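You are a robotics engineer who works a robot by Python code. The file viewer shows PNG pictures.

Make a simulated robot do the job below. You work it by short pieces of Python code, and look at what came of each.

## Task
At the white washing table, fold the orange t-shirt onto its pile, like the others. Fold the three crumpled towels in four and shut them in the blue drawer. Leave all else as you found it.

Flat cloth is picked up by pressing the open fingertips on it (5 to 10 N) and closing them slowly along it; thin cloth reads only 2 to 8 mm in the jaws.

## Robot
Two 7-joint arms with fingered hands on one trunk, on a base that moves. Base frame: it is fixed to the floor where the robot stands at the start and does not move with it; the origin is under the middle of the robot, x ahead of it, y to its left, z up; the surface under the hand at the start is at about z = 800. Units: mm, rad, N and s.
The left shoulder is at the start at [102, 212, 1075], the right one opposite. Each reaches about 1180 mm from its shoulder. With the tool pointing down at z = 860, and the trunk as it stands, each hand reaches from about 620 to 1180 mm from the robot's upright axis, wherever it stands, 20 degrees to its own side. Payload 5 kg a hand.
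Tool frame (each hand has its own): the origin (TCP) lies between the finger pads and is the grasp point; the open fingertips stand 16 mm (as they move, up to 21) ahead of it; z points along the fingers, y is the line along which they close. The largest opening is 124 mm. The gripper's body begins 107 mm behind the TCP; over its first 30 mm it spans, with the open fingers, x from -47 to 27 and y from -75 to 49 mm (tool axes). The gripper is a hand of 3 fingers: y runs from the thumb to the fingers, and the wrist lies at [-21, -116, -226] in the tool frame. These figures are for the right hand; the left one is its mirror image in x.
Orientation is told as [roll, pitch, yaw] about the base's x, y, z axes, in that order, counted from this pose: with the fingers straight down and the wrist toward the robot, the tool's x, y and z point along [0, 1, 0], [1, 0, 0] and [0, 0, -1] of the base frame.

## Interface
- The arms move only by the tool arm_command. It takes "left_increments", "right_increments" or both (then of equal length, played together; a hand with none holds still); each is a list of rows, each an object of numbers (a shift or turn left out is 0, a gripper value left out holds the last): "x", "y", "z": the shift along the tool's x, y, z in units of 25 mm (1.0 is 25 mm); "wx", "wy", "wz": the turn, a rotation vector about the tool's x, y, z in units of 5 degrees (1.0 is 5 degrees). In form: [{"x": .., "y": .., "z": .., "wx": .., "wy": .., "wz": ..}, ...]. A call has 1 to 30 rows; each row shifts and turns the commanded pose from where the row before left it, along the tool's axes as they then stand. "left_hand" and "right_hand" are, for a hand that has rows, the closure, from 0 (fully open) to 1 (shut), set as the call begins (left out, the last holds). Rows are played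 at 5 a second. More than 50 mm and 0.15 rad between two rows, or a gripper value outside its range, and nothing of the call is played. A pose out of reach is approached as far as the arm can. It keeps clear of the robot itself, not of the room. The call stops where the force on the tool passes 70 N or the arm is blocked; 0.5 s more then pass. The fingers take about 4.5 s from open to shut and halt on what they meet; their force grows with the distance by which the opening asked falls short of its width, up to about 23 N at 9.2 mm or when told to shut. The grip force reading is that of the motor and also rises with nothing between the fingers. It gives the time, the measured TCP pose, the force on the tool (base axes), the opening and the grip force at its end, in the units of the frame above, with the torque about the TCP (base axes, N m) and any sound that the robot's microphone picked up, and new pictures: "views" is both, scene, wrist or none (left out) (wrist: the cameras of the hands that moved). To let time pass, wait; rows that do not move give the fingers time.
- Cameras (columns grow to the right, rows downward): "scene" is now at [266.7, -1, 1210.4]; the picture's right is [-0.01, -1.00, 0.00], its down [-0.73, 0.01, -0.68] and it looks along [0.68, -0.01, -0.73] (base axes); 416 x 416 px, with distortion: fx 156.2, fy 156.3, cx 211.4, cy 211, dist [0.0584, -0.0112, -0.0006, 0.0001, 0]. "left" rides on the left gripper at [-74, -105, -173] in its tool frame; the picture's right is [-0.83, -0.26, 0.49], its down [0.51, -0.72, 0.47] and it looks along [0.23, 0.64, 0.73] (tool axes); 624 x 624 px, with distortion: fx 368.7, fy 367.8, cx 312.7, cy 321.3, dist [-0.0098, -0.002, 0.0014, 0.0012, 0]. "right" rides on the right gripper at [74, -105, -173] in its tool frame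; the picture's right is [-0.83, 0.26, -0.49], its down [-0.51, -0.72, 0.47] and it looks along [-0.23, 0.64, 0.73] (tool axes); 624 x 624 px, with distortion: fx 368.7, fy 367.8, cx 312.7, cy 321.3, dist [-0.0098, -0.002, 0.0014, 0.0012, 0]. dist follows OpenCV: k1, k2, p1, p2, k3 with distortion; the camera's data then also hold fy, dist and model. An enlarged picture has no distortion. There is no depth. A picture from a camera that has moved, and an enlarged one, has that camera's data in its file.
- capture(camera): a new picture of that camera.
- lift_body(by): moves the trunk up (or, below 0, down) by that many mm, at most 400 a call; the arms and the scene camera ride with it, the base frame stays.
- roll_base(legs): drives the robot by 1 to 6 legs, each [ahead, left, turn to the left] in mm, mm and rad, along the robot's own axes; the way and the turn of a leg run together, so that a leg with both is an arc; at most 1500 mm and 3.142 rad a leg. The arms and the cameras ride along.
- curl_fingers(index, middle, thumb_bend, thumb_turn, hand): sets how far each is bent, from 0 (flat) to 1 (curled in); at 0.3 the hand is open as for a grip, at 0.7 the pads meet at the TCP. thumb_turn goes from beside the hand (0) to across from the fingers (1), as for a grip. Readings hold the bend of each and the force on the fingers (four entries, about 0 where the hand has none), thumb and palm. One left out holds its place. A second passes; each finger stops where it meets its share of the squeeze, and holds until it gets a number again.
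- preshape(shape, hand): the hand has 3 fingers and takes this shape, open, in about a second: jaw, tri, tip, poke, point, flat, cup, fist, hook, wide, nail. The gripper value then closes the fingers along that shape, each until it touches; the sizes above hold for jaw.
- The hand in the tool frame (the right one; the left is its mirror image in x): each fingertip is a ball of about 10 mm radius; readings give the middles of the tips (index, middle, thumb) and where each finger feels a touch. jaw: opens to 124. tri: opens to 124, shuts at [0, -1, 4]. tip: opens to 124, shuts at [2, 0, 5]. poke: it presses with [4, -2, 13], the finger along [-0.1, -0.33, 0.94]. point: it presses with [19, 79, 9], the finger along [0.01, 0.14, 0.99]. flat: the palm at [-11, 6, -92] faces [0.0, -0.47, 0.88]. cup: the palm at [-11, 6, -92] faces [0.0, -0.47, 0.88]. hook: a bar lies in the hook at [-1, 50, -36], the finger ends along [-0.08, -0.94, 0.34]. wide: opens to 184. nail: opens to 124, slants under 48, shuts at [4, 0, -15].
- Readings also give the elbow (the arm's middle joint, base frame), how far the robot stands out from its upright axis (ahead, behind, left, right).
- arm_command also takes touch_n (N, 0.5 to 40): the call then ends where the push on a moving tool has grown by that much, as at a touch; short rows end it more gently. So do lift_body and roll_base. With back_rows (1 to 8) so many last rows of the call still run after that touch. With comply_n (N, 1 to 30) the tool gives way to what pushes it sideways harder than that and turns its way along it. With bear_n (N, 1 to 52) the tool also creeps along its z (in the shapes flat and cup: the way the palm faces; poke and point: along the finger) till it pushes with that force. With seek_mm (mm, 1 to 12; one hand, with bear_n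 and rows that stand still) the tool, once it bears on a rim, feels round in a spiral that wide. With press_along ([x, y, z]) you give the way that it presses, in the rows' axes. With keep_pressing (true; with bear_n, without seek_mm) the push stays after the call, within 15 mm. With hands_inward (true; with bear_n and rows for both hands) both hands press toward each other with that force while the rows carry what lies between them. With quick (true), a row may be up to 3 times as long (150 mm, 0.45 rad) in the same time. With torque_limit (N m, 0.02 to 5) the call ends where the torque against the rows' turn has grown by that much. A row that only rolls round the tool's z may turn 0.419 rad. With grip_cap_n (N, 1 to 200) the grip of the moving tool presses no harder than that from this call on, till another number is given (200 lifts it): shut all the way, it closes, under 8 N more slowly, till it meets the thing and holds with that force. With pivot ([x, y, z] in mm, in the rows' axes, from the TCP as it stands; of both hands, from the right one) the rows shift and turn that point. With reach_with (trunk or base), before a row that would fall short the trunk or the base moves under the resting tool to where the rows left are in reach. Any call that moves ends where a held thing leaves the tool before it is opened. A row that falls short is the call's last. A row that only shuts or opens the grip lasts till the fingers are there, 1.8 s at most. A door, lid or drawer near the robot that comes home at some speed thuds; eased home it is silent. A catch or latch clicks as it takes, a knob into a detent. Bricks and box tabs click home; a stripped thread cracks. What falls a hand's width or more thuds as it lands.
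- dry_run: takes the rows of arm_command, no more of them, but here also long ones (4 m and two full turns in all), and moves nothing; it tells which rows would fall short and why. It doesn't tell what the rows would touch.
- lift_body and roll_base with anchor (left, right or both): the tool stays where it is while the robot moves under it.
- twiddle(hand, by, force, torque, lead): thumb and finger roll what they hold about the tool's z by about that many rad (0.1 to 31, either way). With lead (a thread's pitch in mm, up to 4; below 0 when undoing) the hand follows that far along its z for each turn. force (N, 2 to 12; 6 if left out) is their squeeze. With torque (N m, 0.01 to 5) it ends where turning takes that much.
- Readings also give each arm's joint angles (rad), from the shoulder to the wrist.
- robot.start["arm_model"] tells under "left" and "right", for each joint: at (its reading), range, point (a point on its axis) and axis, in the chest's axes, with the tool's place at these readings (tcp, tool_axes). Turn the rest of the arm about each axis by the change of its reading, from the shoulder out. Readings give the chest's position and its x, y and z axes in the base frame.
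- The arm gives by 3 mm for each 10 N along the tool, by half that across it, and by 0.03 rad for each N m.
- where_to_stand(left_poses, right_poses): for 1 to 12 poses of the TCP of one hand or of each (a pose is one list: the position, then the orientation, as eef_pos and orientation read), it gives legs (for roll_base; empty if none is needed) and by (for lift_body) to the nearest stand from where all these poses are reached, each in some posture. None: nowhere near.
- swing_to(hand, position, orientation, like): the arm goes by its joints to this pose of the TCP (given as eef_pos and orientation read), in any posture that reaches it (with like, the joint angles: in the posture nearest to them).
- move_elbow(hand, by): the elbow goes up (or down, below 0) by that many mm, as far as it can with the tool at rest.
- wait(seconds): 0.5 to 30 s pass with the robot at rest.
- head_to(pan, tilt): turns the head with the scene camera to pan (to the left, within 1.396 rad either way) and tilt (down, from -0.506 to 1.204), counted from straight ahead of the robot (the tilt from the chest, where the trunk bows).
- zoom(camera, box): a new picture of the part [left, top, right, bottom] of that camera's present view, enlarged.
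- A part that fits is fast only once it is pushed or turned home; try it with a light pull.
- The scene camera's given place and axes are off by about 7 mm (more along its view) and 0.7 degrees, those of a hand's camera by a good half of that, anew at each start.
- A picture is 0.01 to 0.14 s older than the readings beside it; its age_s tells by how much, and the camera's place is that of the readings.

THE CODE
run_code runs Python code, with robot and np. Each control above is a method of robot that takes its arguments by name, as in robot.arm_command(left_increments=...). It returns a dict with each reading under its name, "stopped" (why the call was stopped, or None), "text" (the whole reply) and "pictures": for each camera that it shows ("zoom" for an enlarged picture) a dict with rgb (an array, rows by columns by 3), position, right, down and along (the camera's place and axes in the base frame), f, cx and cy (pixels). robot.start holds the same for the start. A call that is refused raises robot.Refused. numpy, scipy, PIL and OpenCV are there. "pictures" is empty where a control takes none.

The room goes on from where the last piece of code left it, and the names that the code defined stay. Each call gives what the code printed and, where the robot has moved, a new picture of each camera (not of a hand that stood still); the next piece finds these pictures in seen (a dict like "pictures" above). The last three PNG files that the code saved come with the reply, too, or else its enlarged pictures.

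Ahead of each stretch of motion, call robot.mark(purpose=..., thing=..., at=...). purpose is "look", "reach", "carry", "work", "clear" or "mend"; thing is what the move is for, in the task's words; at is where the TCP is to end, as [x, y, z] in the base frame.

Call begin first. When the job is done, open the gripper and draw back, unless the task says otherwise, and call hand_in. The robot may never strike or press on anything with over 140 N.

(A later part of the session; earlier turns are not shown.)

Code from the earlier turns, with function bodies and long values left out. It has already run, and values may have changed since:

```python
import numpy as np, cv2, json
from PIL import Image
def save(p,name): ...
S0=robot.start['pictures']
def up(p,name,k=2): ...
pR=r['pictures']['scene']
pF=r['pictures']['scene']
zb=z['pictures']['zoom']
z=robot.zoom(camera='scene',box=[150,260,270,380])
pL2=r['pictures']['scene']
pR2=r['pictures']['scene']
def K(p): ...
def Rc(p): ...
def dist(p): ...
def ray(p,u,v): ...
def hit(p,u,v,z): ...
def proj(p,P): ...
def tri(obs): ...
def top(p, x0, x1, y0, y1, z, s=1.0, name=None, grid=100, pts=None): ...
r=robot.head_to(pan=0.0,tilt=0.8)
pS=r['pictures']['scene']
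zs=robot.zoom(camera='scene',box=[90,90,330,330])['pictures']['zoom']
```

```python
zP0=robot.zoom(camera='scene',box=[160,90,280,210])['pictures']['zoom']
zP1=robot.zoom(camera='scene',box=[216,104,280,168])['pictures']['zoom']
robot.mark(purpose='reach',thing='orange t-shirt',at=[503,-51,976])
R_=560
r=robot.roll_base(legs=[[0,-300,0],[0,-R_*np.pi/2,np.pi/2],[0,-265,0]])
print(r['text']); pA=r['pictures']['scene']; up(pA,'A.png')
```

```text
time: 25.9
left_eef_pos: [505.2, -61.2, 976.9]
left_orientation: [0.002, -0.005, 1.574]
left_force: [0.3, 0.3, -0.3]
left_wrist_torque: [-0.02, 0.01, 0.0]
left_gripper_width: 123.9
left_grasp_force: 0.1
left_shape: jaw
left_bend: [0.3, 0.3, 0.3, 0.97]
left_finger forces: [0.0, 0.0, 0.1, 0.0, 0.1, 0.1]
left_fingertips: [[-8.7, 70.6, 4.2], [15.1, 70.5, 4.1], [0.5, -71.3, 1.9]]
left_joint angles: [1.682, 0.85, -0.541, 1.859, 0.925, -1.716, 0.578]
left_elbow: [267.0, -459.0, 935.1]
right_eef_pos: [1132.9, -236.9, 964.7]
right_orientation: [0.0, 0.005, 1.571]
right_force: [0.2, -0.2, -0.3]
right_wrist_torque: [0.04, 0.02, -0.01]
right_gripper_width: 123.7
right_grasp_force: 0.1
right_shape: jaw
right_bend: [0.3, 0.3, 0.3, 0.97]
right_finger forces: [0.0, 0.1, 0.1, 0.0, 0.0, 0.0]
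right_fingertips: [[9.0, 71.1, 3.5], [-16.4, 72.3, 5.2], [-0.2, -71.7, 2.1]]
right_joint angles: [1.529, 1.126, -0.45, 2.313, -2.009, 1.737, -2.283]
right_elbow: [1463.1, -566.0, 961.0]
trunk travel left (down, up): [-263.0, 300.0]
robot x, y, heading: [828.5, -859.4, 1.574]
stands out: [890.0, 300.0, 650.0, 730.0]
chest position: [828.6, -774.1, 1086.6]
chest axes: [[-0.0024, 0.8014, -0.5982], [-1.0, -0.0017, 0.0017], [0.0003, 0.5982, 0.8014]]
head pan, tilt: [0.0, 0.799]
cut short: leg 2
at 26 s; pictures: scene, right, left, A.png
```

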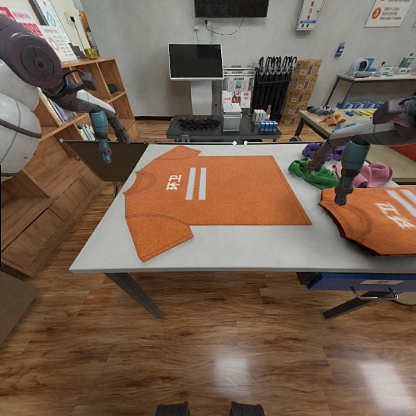

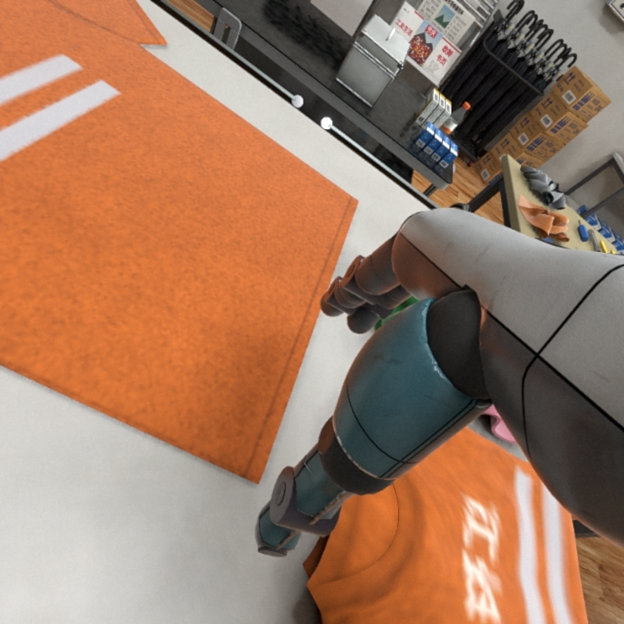

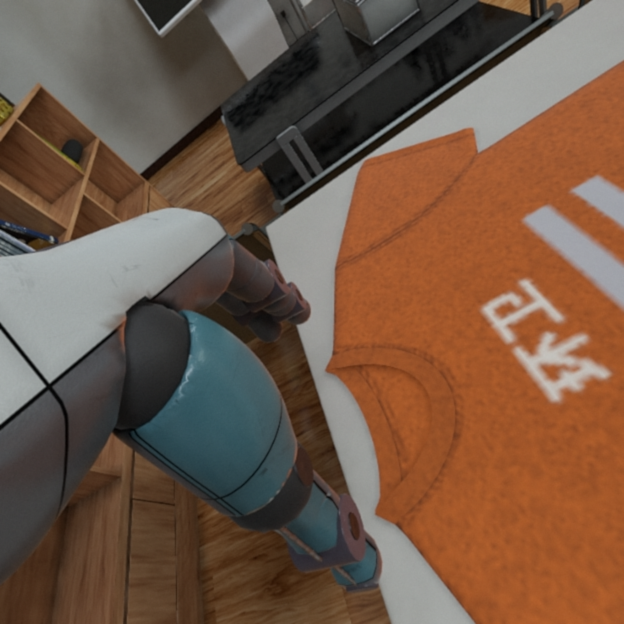

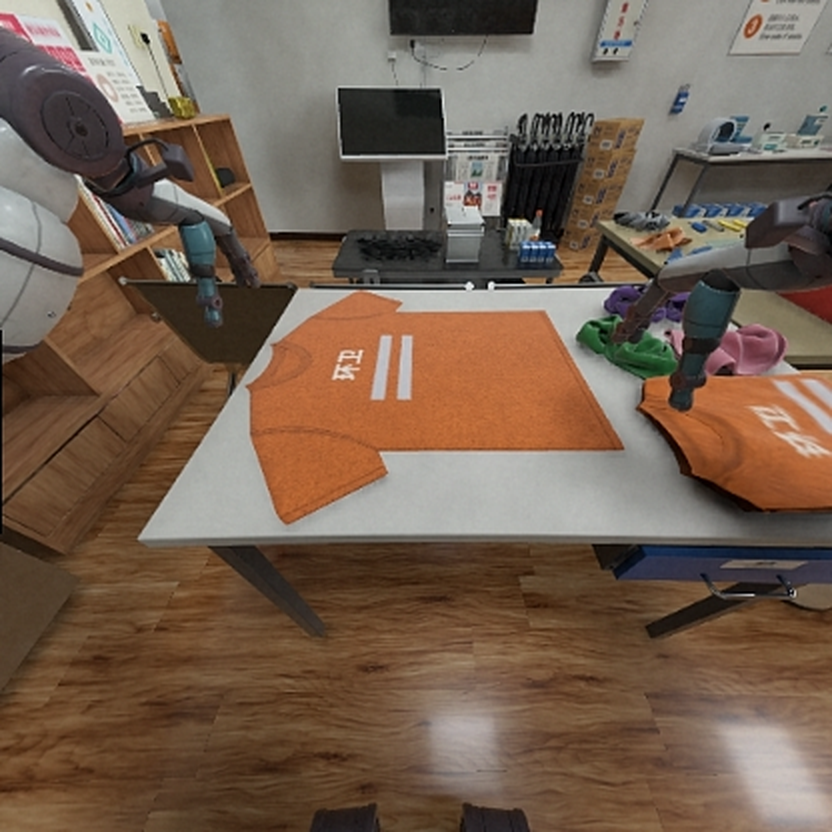

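```python
LAST=r
hA={k:seen[k] for k in seen}
zA=robot.zoom(camera='scene',box=[110,110,330,330])['pictures']['zoom']
zD=robot.zoom(camera='scene',box=[290,215,416,341])['pictures']['zoom']; up(zD,'z1.png')
zP=robot.zoom(camera='scene',box=[286,135,416,265])['pictures']['zoom']; up(zP,'z2.png')
a=top(zA,400,1300,-450,450,800,0.7,'t1.png'); 
b=top(hA['right'],400,1300,-450,450,800,0.7,'t2.png'); c=top(hA['left'],400,1300,-450,450,800,0.7,'t3.png')
Image.fromarray(np.hstack([np.array(Image.open(f't{i}.png')) for i in (1,2,3)])).save('t.png')
up(zD,'z1.png');up(zP,'z2.png')
```

```text
at 26 s; pictures: t.png, z1.png, z2.png
```

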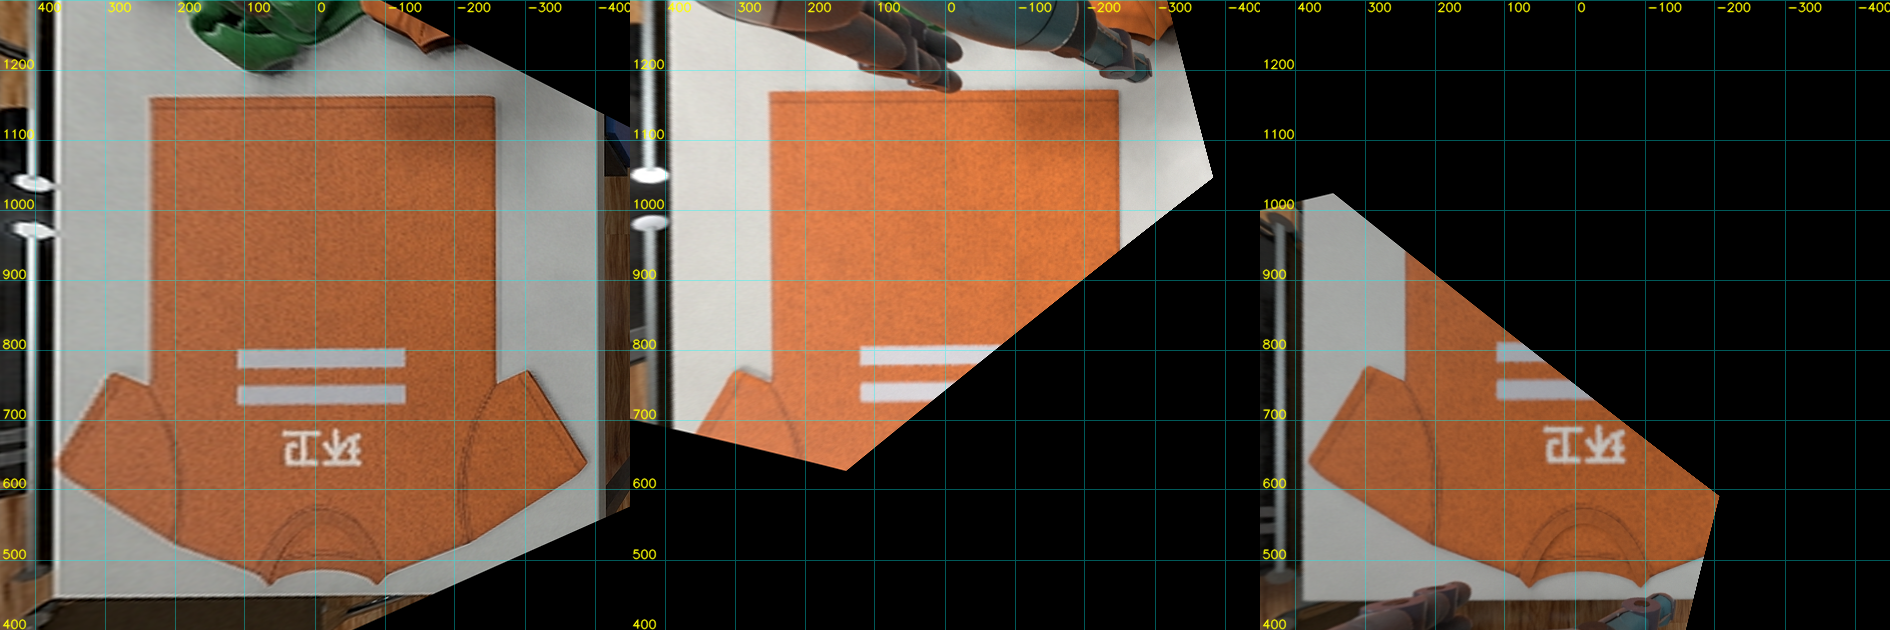

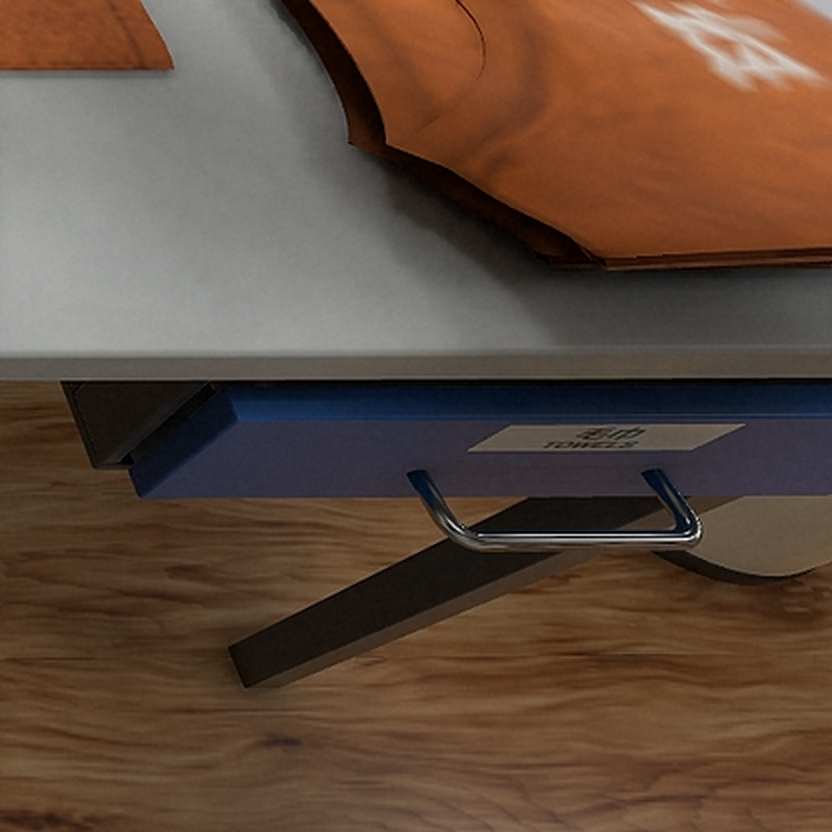

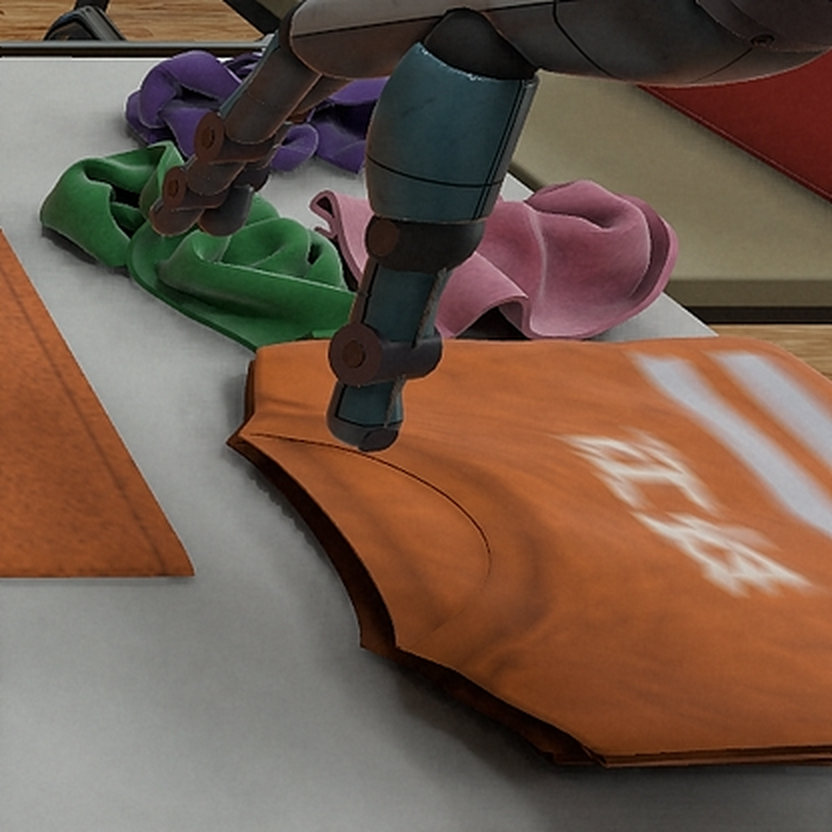

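```python
up(zP1,'z1.png')
up(zP0,'z2.png')
zr=robot.zoom(camera='right',box=[280,380,624,624])['pictures']['zoom']; up(zr,'z3.png',1); print(zr['rgb'].shape)
```

```text
(624, 624, 3)
at 26 s; pictures: z1.png, z2.png, z3.png
```

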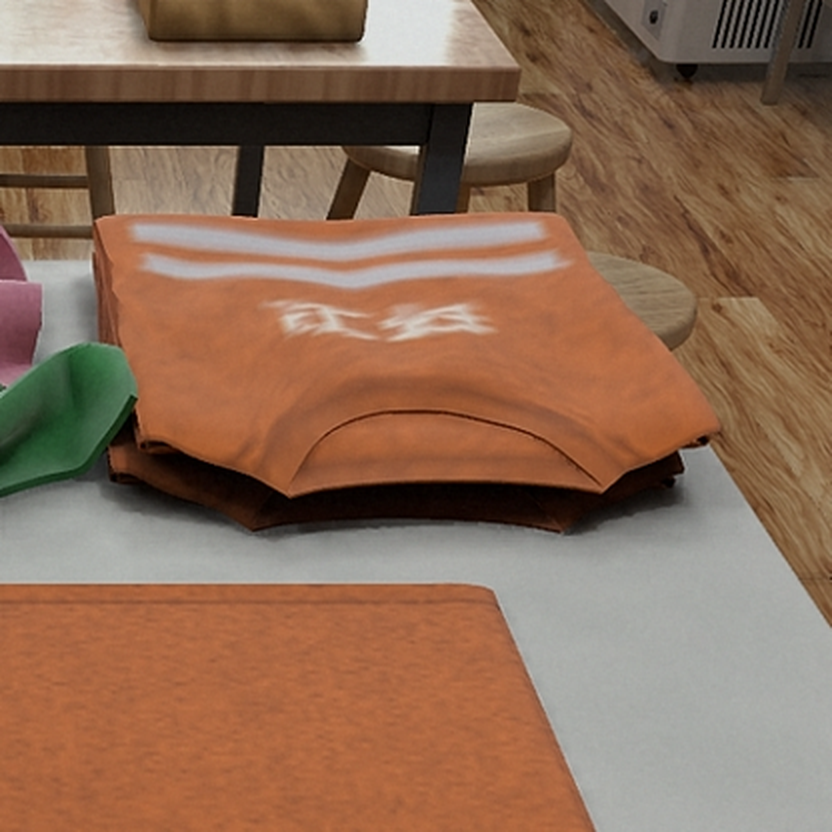

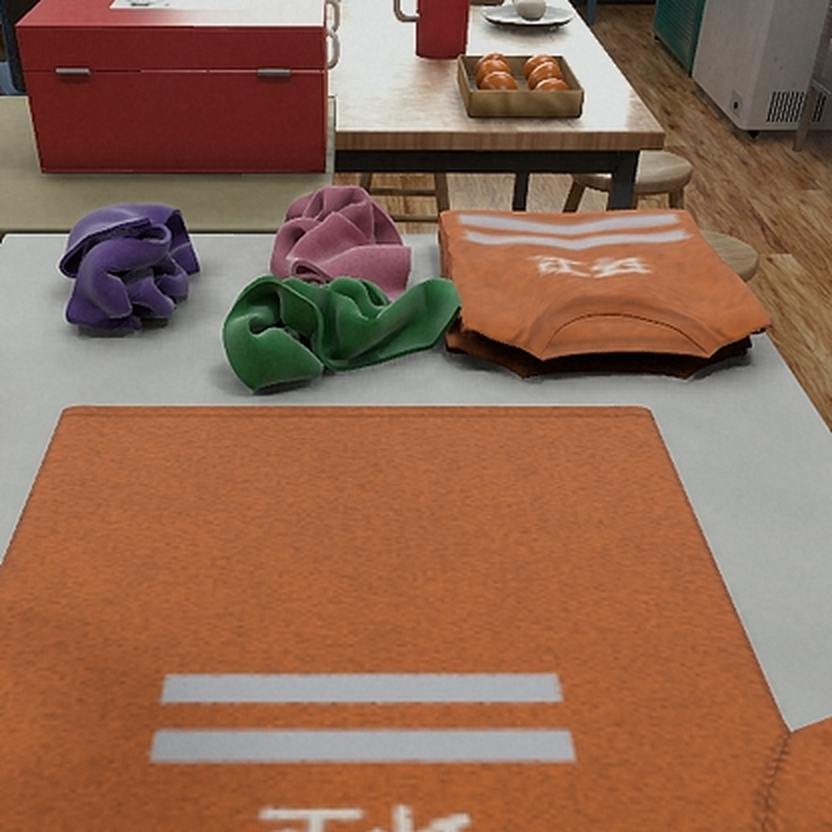

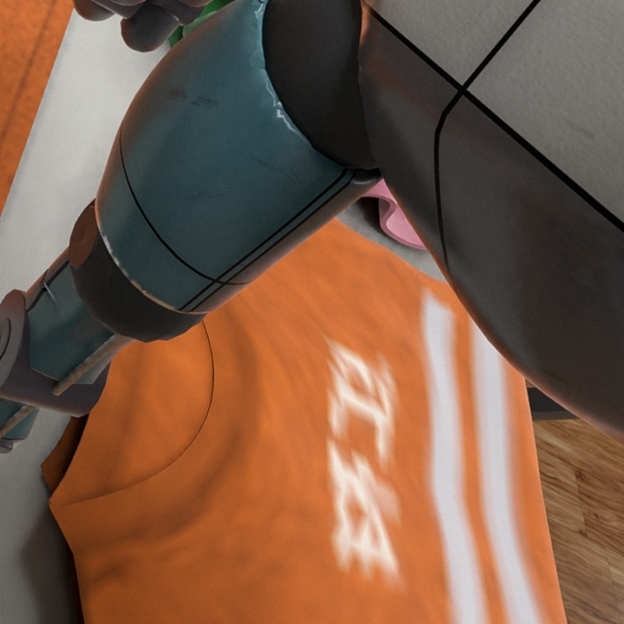

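```python
h=lambda p,u,v:(p,u/2-.25,v/2-.25)
print('hem corner R',tri([h(zP1,492,586),h(zP,194,575)]))
print('top collar tip R',tri([h(zP1,603,492),h(zP,398,650)]))
print('top collar tip L',tri([h(zP1,290,496),h(zP,238,432)]))
print('low collar tip R',tri([h(zP1,560,532),h(zP,361,647)]))
print('top shoulder R',tri([h(zP1,720,432),h(zP,600,752)]))
print('top shoulder L',tri([h(zP1,138,438),h(zP,258,349)]))
for u,v in [(95,217),(557,214)]: print(hit(zP1,u/2,v/2,845))
for u,v in [(108,478),(680,472)]: print(hit(zP1,u/2,v/2,812))
top(zP1,1150,1650,-450,0,843,1.5,'t1.png',grid=50)
top(S0['right'],1150,1650,-450,0,843,1.5,'t2.png',grid=50)
```

```text
hem corner R (array([1168.15927684, -250.04432428,  794.76548134]), array([2.8, 2.8]))
top collar tip R (array([1230.45082131, -309.86414011,  811.49905137]), array([2.2, 2.2]))
top collar tip L (array([1221.99433854, -162.49004969,  814.09844782]), array([1.2, 1.2]))
low collar tip R (array([1232.47923317, -294.48611071,  791.98134445]), array([2.1, 2.1]))
top shoulder R (array([1271.96378626, -371.51446843,  823.7585767 ]), array([1., 1.]))
top shoulder L (array([1262.69602561,  -95.02861597,  822.69202754]), array([2.9, 2.9]))
[1518.00737699  -86.3923818   845.        ]
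[1522.90359248 -341.96282796  845.        ]
[1249.86939221  -80.02773049  812.        ]
[1256.53276219 -351.53978972  812.        ]
at 26 s; pictures: t1.png, t2.png
```

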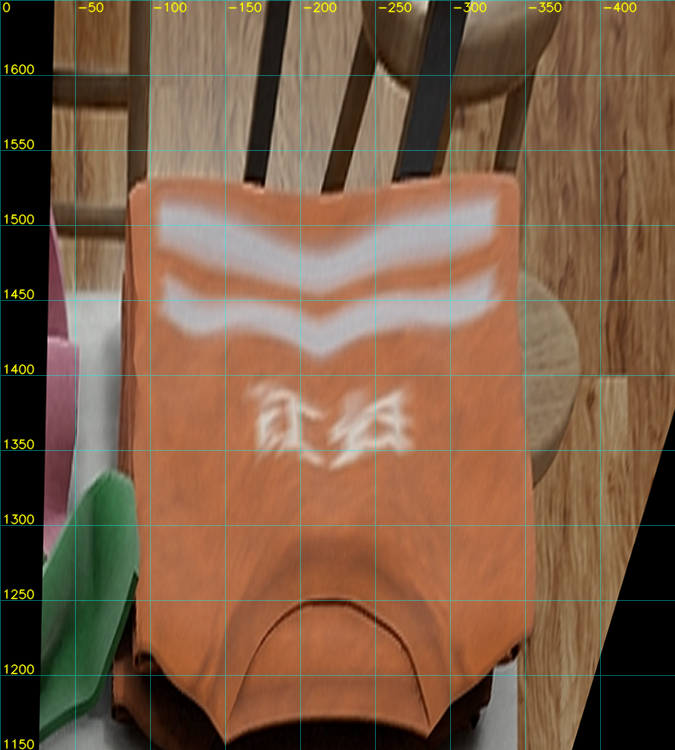

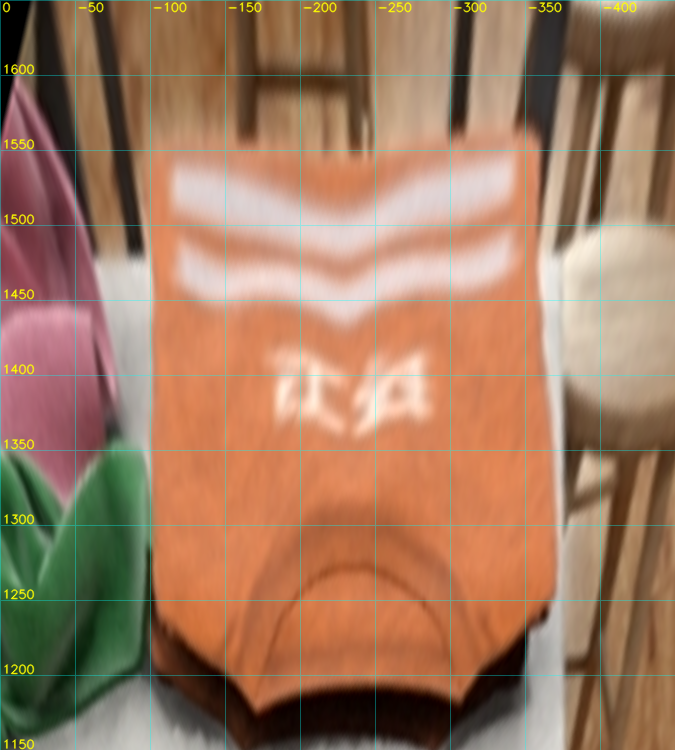

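```python
from scipy.spatial.transform import Rotation as Rot, Slerp
from scipy.interpolate import PchipInterpolator
R0=np.array([[0,1,0],[1,0,0],[0,0,-1.]]).T
def Rof(o): return Rot.from_euler('xyz',o).as_matrix()@R0
def Oof(R): return Rot.from_matrix(R@R0.T).as_euler('xyz')
def Ry(yaw,tilt=0,side=0):
    # yaw deg: heading of tool y ; tilt deg: fingers lean toward tool +y ; side deg: fingers lean toward tool +x
    return Rof([0,0,np.radians(yaw)])@Rot.from_rotvec([-np.radians(tilt),0,0]).as_matrix()@Rot.from_rotvec([0,np.radians(side),0]).as_matrix()
def cur(hn): return np.array(LAST[hn+'_eef_pos'],float),Rof(LAST[hn+'_orientation'])
def rows_from(P,Rs):
    out=[]
    for i in range(1,len(P)):
        d=Rs[i-1].T@(P[i]-P[i-1])/25; w=Rot.from_matrix(Rs[i-1].T@Rs[i]).as_rotvec()/np.radians(5)
        out.append(dict(x=float(d[0]),y=float(d[1]),z=float(d[2]),wx=float(w[0]),wy=float(w[1]),wz=float(w[2])))
    return out
def plan(ways,step=35,rstep=0.11,ease=True,nmin=1,start=None):
    # ways: {hand:[(pos,R),...]} same number of waypoints per hand -> smooth synchronous samples
    W={}
    for hn,w in ways.items():
        p,R=(start[hn] if start else cur(hn)); P=[p];Rs=[R]
        for q in w:
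            P.append(np.array(q[0],float)); Rs.append(Rs[-1] if q[1] is None else q[1])
        W[hn]=(np.array(P),Rs)
    n=len(next(iter(W.values()))[0])
    seg=np.full(n-1,1e-3)
    for P,Rs in W.values():
        for i in range(n-1):
            seg[i]=max(seg[i],np.linalg.norm(P[i+1]-P[i])/step,Rot.from_matrix(Rs[i].T@Rs[i+1]).magnitude()/rstep)
    T=np.r_[0,np.cumsum(seg)]
    N=max(nmin,int(np.ceil(T[-1]))+(2 if ease else 0))
    while True:
        wv=np.ones(N)
        if ease and N>=4: wv[0]=wv[-1]=.35; wv[1]=wv[-2]=.75
        t=np.r_[0,np.cumsum(wv)]/wv.sum()*T[-1]; t[-1]=T[-1]
        out={};ok=True
        for hn,(P,Rs) in W.items():
            Pp=PchipInterpolator(T,P)(t) if n>2 else P[0]+np.outer(t/T[-1],P[1]-P[0])
            Rr=Slerp(T,Rot.from_matrix(np.array(Rs)))(t).as_matrix()
            out[hn]=(Pp,Rr)
            if np.linalg.norm(np.diff(Pp,axis=0),axis=1).max()>48.5 or max(Rot.from_matrix(Rr[i].T@Rr[i+1]).magnitude() for i in range(N))>0.145: ok=False
        if ok: return out
        N+=1
def brief(r,hands=('left','right')):
    s='t=%.1f stopped=%s'%(r['time'],r['stopped'])
    for hn in hands:
        s+='\n %s pos %s ori %s F %s w %.1f grip %.1f ff %s\n    q %s elbow %s'%(hn,r[hn+'_eef_pos'],r[hn+'_orientation'],r[hn+'_force'],r[hn+'_gripper_width'],r[hn+'_grasp_force'],r[hn+'_finger forces'],np.round(r[hn+'_joint angles'],2).tolist(),r[hn+'_elbow'])
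    known=('time','left_','right_','trunk travel','robot x','stands out','chest ','head pan')
    ex=[l for l in r['text'].split('\n') if not l.startswith(known)]
    if ex: s+='\n '+' | '.join(ex)
    print(s)
LOG=[]
def cmd(**kw):
    global LAST
    r=robot.arm_command(**kw); LAST=r; LOG.append(r); return r
def go(left=None,right=None,lh=None,rh=None,step=35,rstep=0.11,ease=True,nmin=1,hold=0,quiet=False,**kw):
    ways={k:v for k,v in (('left',left),('right',right)) if v is not None}
    pl=plan(ways,step,rstep,ease,nmin)
    rows={hn:rows_from(*pl[hn])+[dict(x=0.)]*hold for hn in pl}
    N=len(next(iter(rows.values()))); k=int(np.ceil(N/30)); sz=int(np.ceil(N/k))
    for i in range(0,N,sz):
        a={hn+'_increments':rows[hn][i:i+sz] for hn in rows}
        if i==0:
            if lh is not None: a['left_hand']=lh
            if rh is not None: a['right_hand']=rh
        r=cmd(**a,**kw)
        if r['stopped']: break
    if not quiet: brief(r,tuple(ways))
    return r
def still(n,lh=None,rh=None,hands=None,quiet=False,**kw):
    hands=hands or [k for k,v in (('left',lh),('right',rh)) if v is not None]
    a={hn+'_increments':[dict(x=0.)]*n for hn in hands}
    if lh is not None: a['left_hand']=lh
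    if rh is not None: a['right_hand']=rh
    r=cmd(**a,**kw)
    if not quiet: brief(r,tuple(hands))
    return r
def dry(left=None,right=None):
    a={}
    for hn,w in (('left',left),('right',right)):
        if w is None: continue
        p,R=cur(hn);P=[p];Rs=[R]
        for q in w: P.append(np.array(q[0],float)); Rs.append(Rs[-1] if q[1] is None else q[1])
        a[hn+'_increments']=rows_from(P,Rs)
    print(robot.dry_run(**a)['text'])
yc=-4; y0=yc-137
def both(y,z,t,dx=0): return ([535-dx,y,z],Ry(90,t)),([1138+dx,y,z],Ry(90,t))
seq=[both(y0,820,0),both(y0+130,950,15),both(y0+270,1070,30),both(y0+130,950,30),both(y0-10,825,28)]
dry([s[0] for s in seq],[s[1] for s in seq])
y1=yc+137
seq=[both(y1,900,0),both(y1,820,0),both(y1-130,950,-5),both(y1-260,1065,-10),both(y1-130,950,-25),both(y1+10,825,-25)]
dry([s[0] for s in seq],[s[1] for s in seq])
```

```text
every row is in reach
left fingertips at the last pose, as now bent (base frame): [[543.0, -86.0, 854.0], [518.0, -86.0, 853.0], [534.0, -214.0, 789.0]]
right fingertips at the last pose, as now bent (base frame): [[1128.0, -87.0, 856.0], [1153.0, -85.0, 855.0], [1137.0, -214.0, 790.0]]
every row is in reach
left fingertips at the last pose, as now bent (base frame): [[542.0, 206.0, 791.0], [517.0, 205.0, 790.0], [533.0, 77.0, 853.0]]
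right fingertips at the last pose, as now bent (base frame): [[1128.0, 205.0, 792.0], [1153.0, 206.0, 791.0], [1137.0, 77.0, 854.0]]
at 26 s; pictures: scene
```

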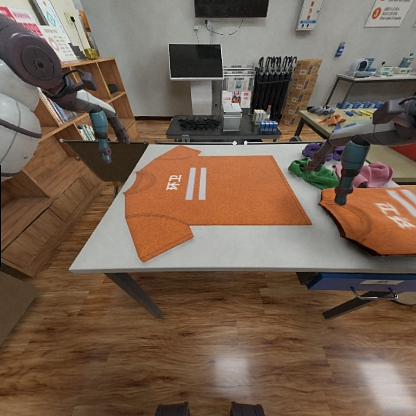

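```python
robot.mark(purpose='reach',thing='orange t-shirt',at=[535,y0,820])
l,r_=both(y0,832,0)
l1,r1=both(y0,880,0)
go([l1,l],[r1,r_],lh=0.58,rh=0.58,nmin=13)
r=still(5,hands=['left','right'],bear_n=7,views='both')
print(r['left_fingertips'],r['right_fingertips'])
```

```text
t=29.0 stopped=None
 left pos [532.7, -141.5, 831.2] ori [0.002, 0.002, 1.574] F [-0.1, 0.2, 0.2] w 51.9 grip 0.0 ff [0.0, 0.0, 0.0, 0.0, 0.0, 0.0]
    q [1.34, 0.96, -0.53, 2.12, 0.82, -1.56, 0.74] elbow [232.9, -549.0, 873.9]
 right pos [1136.2, -141.5, 833.3] ori [-0.004, 0.002, 1.573] F [-0.2, 0.1, 0.1] w 51.7 grip 0.0 ff [0.0, 0.0, 0.1, 0.0, 0.0, 0.0]
    q [1.38, 1.04, -0.59, 2.12, -2.27, 1.49, -2.38] elbow [1440.1, -560.1, 902.9]
 left joints allow a turn about the tool's z of: [3.84, -2.094] | right joints allow a turn about the tool's z of: [5.411, -0.524]
t=30.4 stopped=None
 left pos [532.8, -141.1, 819.2] ori [0.002, -0.003, 1.574] F [-0.4, 0.8, 4.9] w 51.9 grip 0.1 ff [0.1, 0.0, 0.0, 0.0, 0.0, 0.1]
    q [1.32, 0.96, -0.54, 2.12, 0.8, -1.54, 0.75] elbow [233.1, -553.7, 869.9]
 right pos [1136.3, -141.6, 819.4] ori [-0.002, 0.002, 1.573] F [-0.2, 0.1, 0.3] w 51.7 grip 0.1 ff [0.1, 0.0, 0.0, 0.0, 0.0, 0.0]
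    q [1.36, 1.04, -0.6, 2.11, -2.28, 1.47, -2.38] elbow [1439.9, -565.0, 899.0]
 left joints allow a turn about the tool's z of: [3.84, -2.269] | right joints allow a turn about the tool's z of: [5.411, -0.524]
[[-8.3, 34.4, 4.3], [14.7, 34.7, 4.6], [-0.2, -37.5, 3.6]] [[8.0, 36.1, 5.8], [-15.6, 34.9, 5.6], [0.2, -37.8, 3.7]]
at 30 s; pictures: scene, right, left
```

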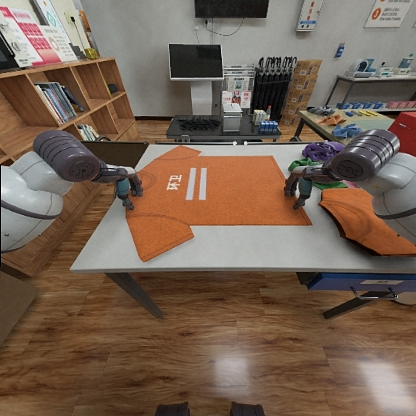

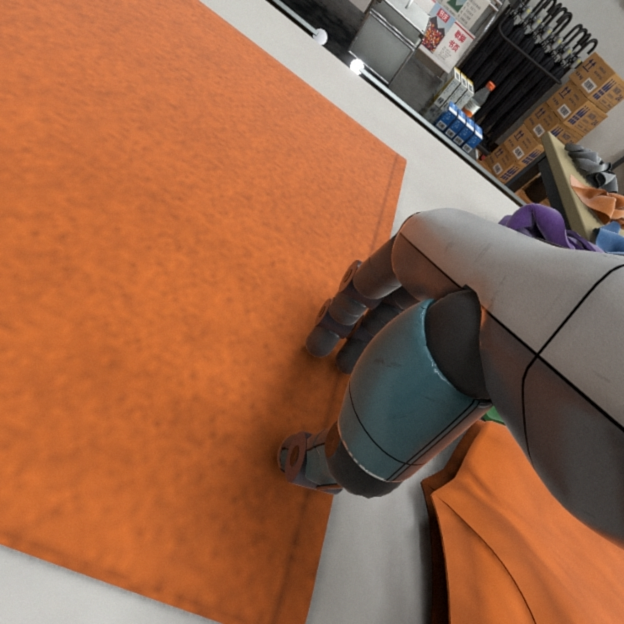

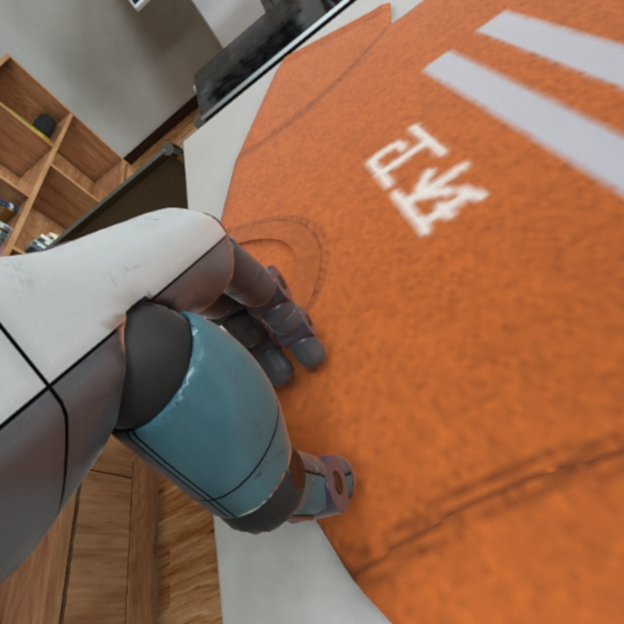

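```python
robot.mark(purpose='work',thing='orange t-shirt',at=[535,y0,817])
r=still(3,hands=['left','right'],bear_n=7)
r=still(12,lh=1,rh=1,bear_n=7,views='both')
print(r['left_fingertips'],r['right_fingertips'])
z=robot.zoom(camera='left',box=[220,280,420,480])['pictures']['zoom']; up(z,'z1.png',1)
z=robot.zoom(camera='right',box=[200,280,400,480])['pictures']['zoom']; up(z,'z2.png',1)
```

```text
t=31.2 stopped=None
 left pos [532.8, -141.5, 819.2] ori [0.0, -0.007, 1.574] F [0.3, 0.7, 5.7] w 52.1 grip 0.0 ff [0.0, 0.0, 0.0, 0.0, 0.0, 0.0]
    q [1.32, 0.96, -0.54, 2.12, 0.8, -1.53, 0.75] elbow [231.9, -554.0, 870.0]
 right pos [1136.2, -141.5, 814.7] ori [-0.003, -0.002, 1.571] F [0.7, 0.0, 7.2] w 51.9 grip 0.1 ff [0.0, 0.0, 0.0, 0.0, 0.0, 0.0]
    q [1.35, 1.04, -0.6, 2.11, -2.3, 1.46, -2.38] elbow [1440.0, -567.1, 897.0]
 left joints allow a turn about the tool's z of: [3.84, -2.269] | right joints allow a turn about the tool's z of: [5.411, -0.524]
t=36.4 stopped=None
 left pos [532.9, -142.0, 819.4] ori [0.002, -0.002, 1.574] F [0.3, -0.5, 7.2] w 0.0 grip 23.1 ff [0.1, 0.0, 0.0, 0.1, 0.1, 0.0]
    q [1.32, 0.96, -0.54, 2.12, 0.8, -1.54, 0.74] elbow [233.1, -553.0, 869.9]
 right pos [1136.3, -141.5, 815.1] ori [-0.003, 0.0, 1.572] F [0.9, -1.0, 7.2] w 0.0 grip 22.7 ff [0.0, 0.0, 0.0, 0.0, 0.1, 0.0]
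    q [1.35, 1.04, -0.6, 2.11, -2.29, 1.46, -2.38] elbow [1440.0, -566.0, 898.0]
 left joints allow a turn about the tool's z of: [3.84, -2.269] | right joints allow a turn about the tool's z of: [5.411, -0.524]
[[-13.5, 4.9, 5.7], [16.3, 8.0, 4.4], [-1.2, -11.8, 4.8]] [[9.6, 5.4, 6.0], [-16.0, 0.6, 3.8], [1.3, -12.1, 3.1]]
at 36 s; pictures: scene, right, left, z1.png, z2.png
```

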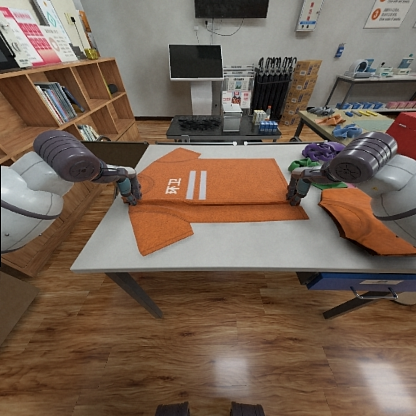

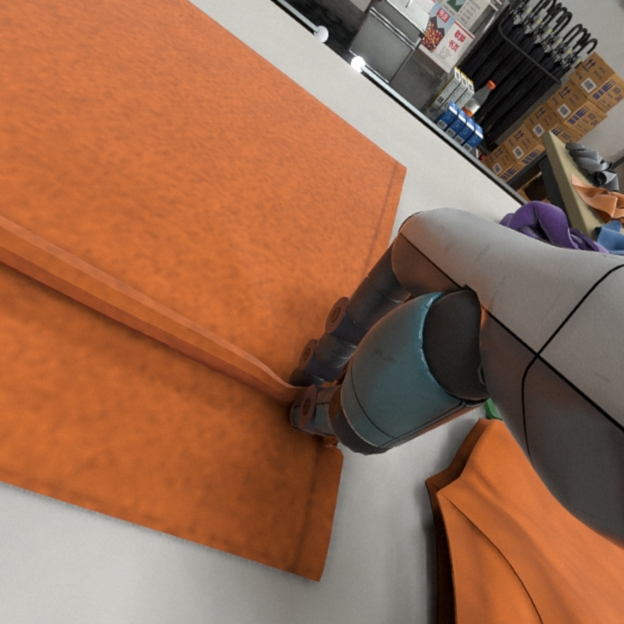

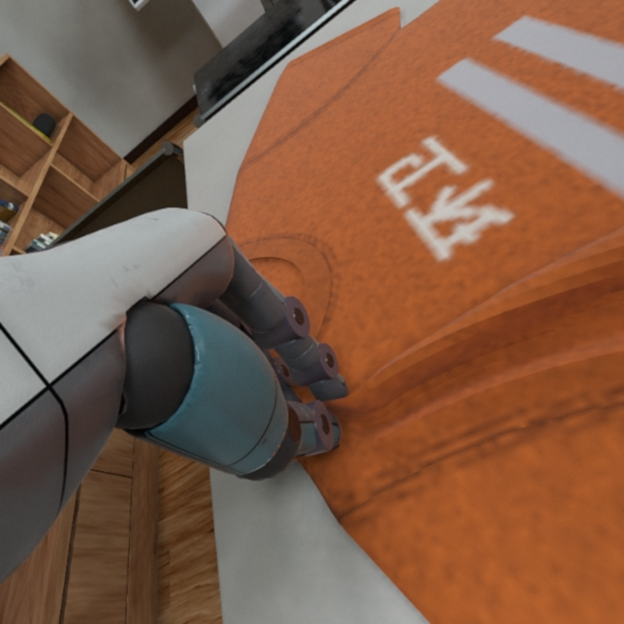

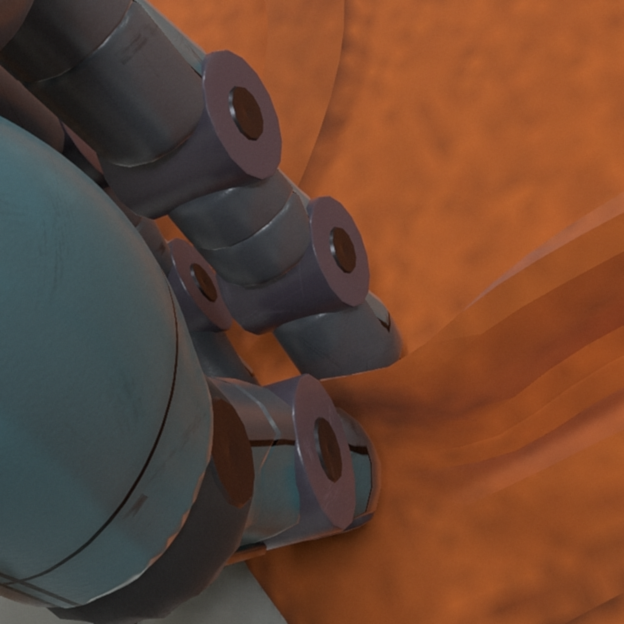

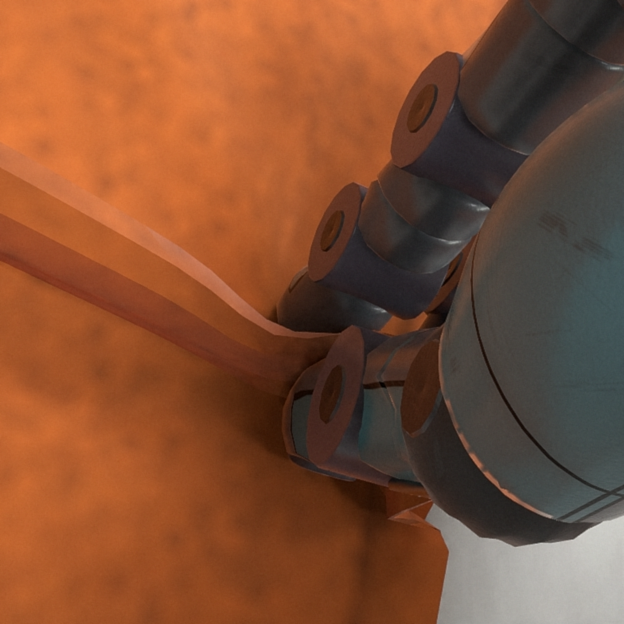

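```python
robot.mark(purpose='work',thing='orange t-shirt',at=[535,y0+110,930])
a=both(y0+12,845,0); b=both(y0+105,935,10)
r=go([a[0],b[0]],[a[1],b[1]],step=22,views='both')
z=robot.zoom(camera='scene',box=[100,90,330,320])['pictures']['zoom']; up(z,'z1.png')
```

```text
t=39.0 stopped=None
 left pos [535.0, -35.0, 931.3] ori [0.0, -0.171, 1.567] F [0.8, 0.5, -0.7] w 0.0 grip 22.8 ff [0.1, 0.0, 0.0, 0.0, 0.0, 0.0]
    q [1.56, 0.83, -0.54, 1.93, 0.75, -1.53, 0.62] elbow [275.2, -472.0, 892.0]
 right pos [1137.4, -36.1, 931.5] ori [0.002, -0.171, 1.571] F [-1.0, -0.2, -0.3] w 0.0 grip 22.7 ff [0.0, 0.0, 0.0, 0.1, 0.1, 0.1]
    q [1.58, 0.91, -0.6, 1.93, -2.34, 1.47, -2.49] elbow [1402.1, -487.9, 916.1]
 left joints allow a turn about the tool's z of: [3.665, -2.269] | right joints allow a turn about the tool's z of: [5.585, -0.524]
at 39 s; pictures: scene, right, left, z1.png
```

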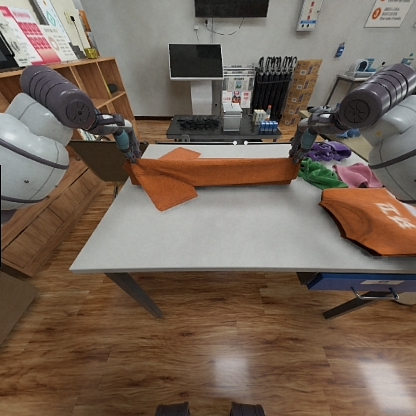

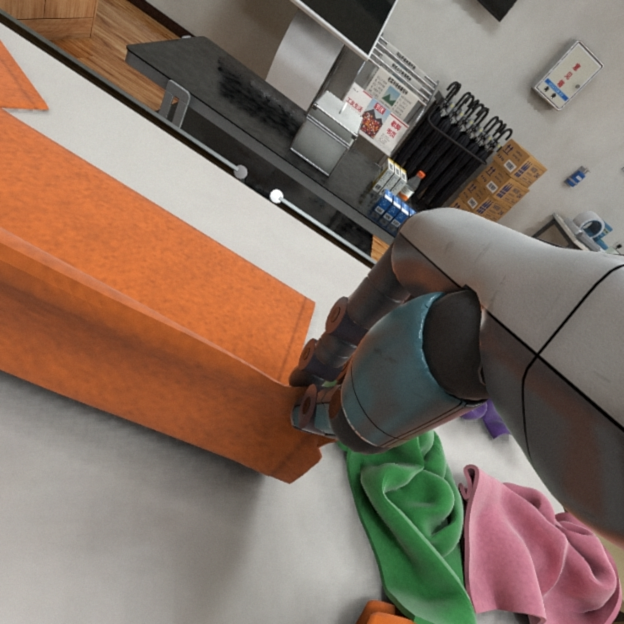

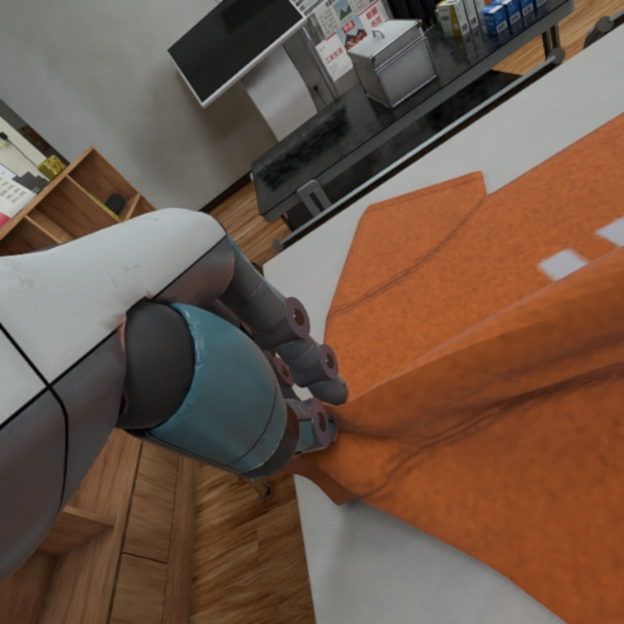

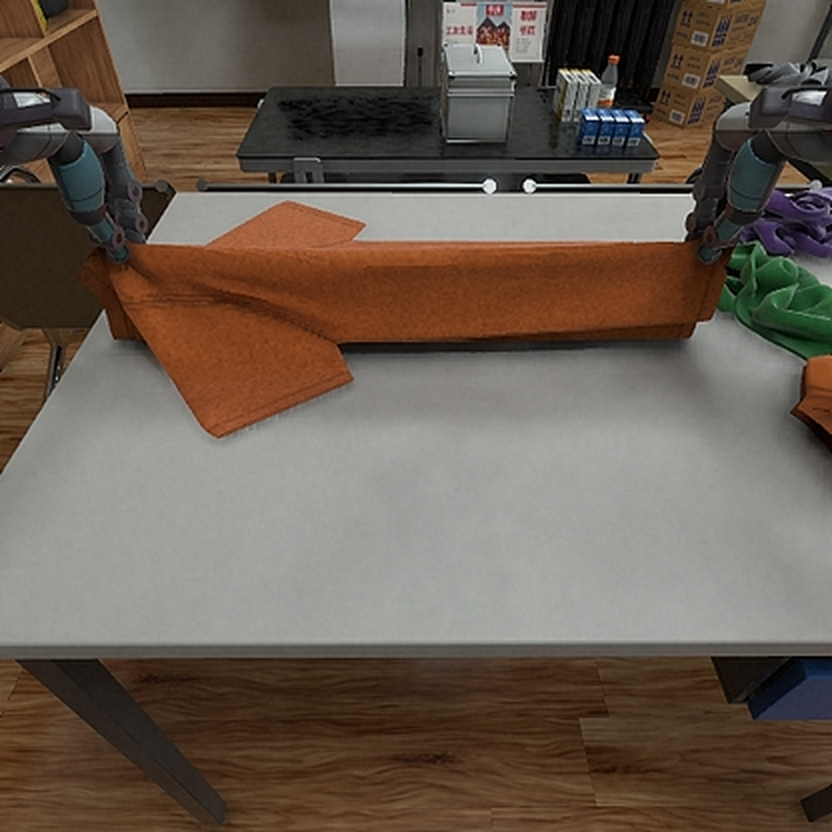

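```python
robot.mark(purpose='work',thing='orange t-shirt',at=[535,y0+245,1062])
b=both(y0+245,1062,22)
r=go([b[0]],[b[1]],step=26,views='both')
z=robot.zoom(camera='scene',box=[100,60,330,290])['pictures']['zoom']; up(z,'z1.png')
```

```text
t=42.5 stopped=None
 left pos [535.8, 104.1, 1061.6] ori [-0.005, -0.384, 1.574] F [1.2, 1.2, -0.9] w 0.0 grip 23.3 ff [0.0, 0.0, 0.0, 0.0, 0.0, 0.1]
    q [1.81, 0.65, -0.57, 1.59, 0.64, -1.38, 0.48] elbow [339.0, -385.9, 949.9]
 right pos [1139.8, 103.3, 1062.6] ori [0.002, -0.387, 1.567] F [-1.3, 0.0, -0.7] w 0.0 grip 22.8 ff [0.0, 0.0, 0.0, 0.0, 0.0, 0.0]
    q [1.84, 0.72, -0.63, 1.59, -2.44, 1.33, -2.65] elbow [1337.9, -399.9, 966.9]
 left joints allow a turn about the tool's z of: [2.618, -1.222] | right joints allow a turn about the tool's z of: [3.665, -0.349]
at 43 s; pictures: scene, right, left, z1.png
```

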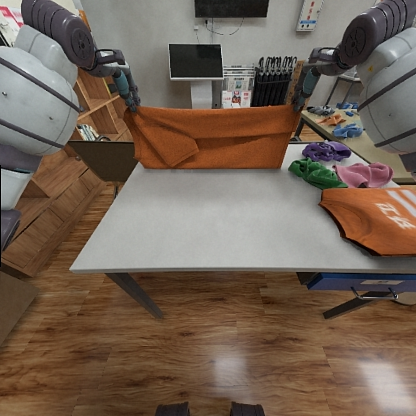

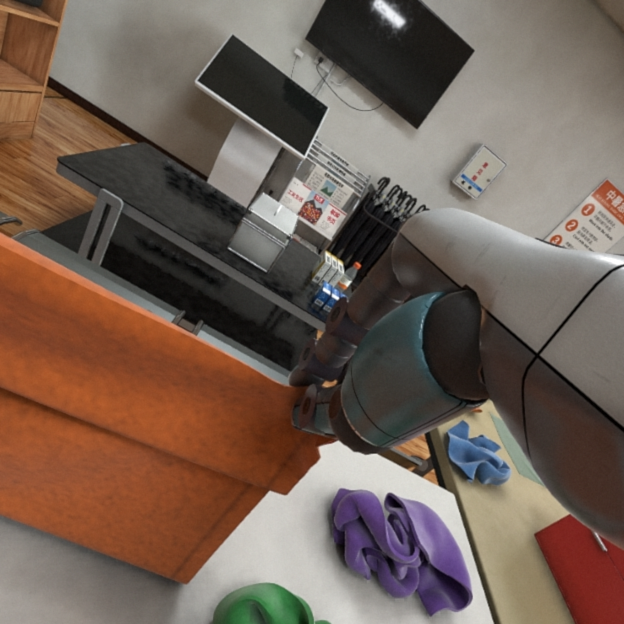

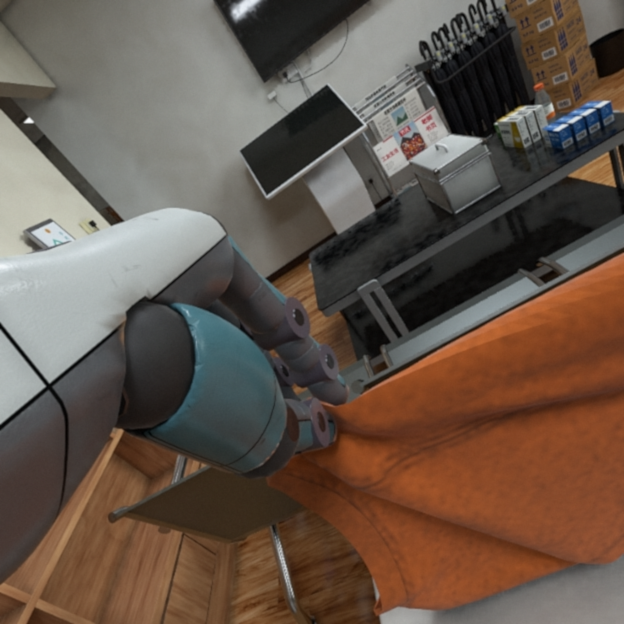

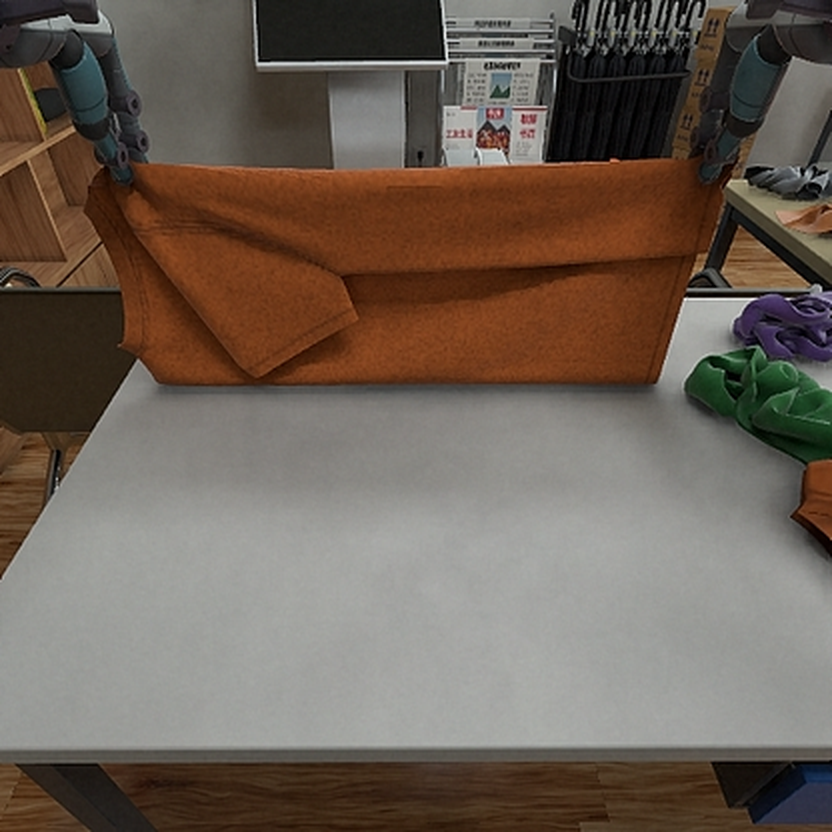

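```python
ZL,ZR=819.5,815.3   # TCP height at which the upright tips bear on the table
def both2(y,dz,t,xl=535,xr=1139): return ([xl,y,ZL+dz],Ry(90,t)),([xr,y,ZR+dz],Ry(90,t))
robot.mark(purpose='work',thing='orange t-shirt',at=[535,-175,829])
seq=[both2(50,205,26),both2(-60,110,28),both2(-150,24,26),both2(-178,10,25)]
r=go([s[0] for s in seq],[s[1] for s in seq],step=20,views='both')
z=robot.zoom(camera='scene',box=[100,90,330,320])['pictures']['zoom']; up(z,'z1.png')
top(z,400,1300,-450,450,803,0.9,'t1.png')
```

```text
t=48.0 stopped=None
 left pos [534.7, -177.9, 829.2] ori [0.0, -0.438, 1.574] F [1.3, 1.7, 0.2] w 0.0 grip 23.1 ff [0.0, 0.1, 0.0, 0.0, 0.0, 0.0]
    q [0.95, 1.11, -0.39, 2.4, 0.36, -1.19, 0.98] elbow [191.0, -659.7, 871.9]
 right pos [1139.4, -177.8, 825.3] ori [-0.005, -0.438, 1.576] F [-1.1, 0.5, 0.1] w 0.0 grip 22.9 ff [0.0, 0.1, 0.1, 0.0, 0.0, 0.0]
    q [0.96, 1.25, -0.45, 2.38, -2.77, 1.09, -2.06] elbow [1487.1, -673.9, 926.9]
 left joints allow a turn about the tool's z of: [4.189, -0.873] | right joints allow a turn about the tool's z of: [0.175, -0.698]
at 48 s; pictures: scene, right, left, z1.png, t1.png
```

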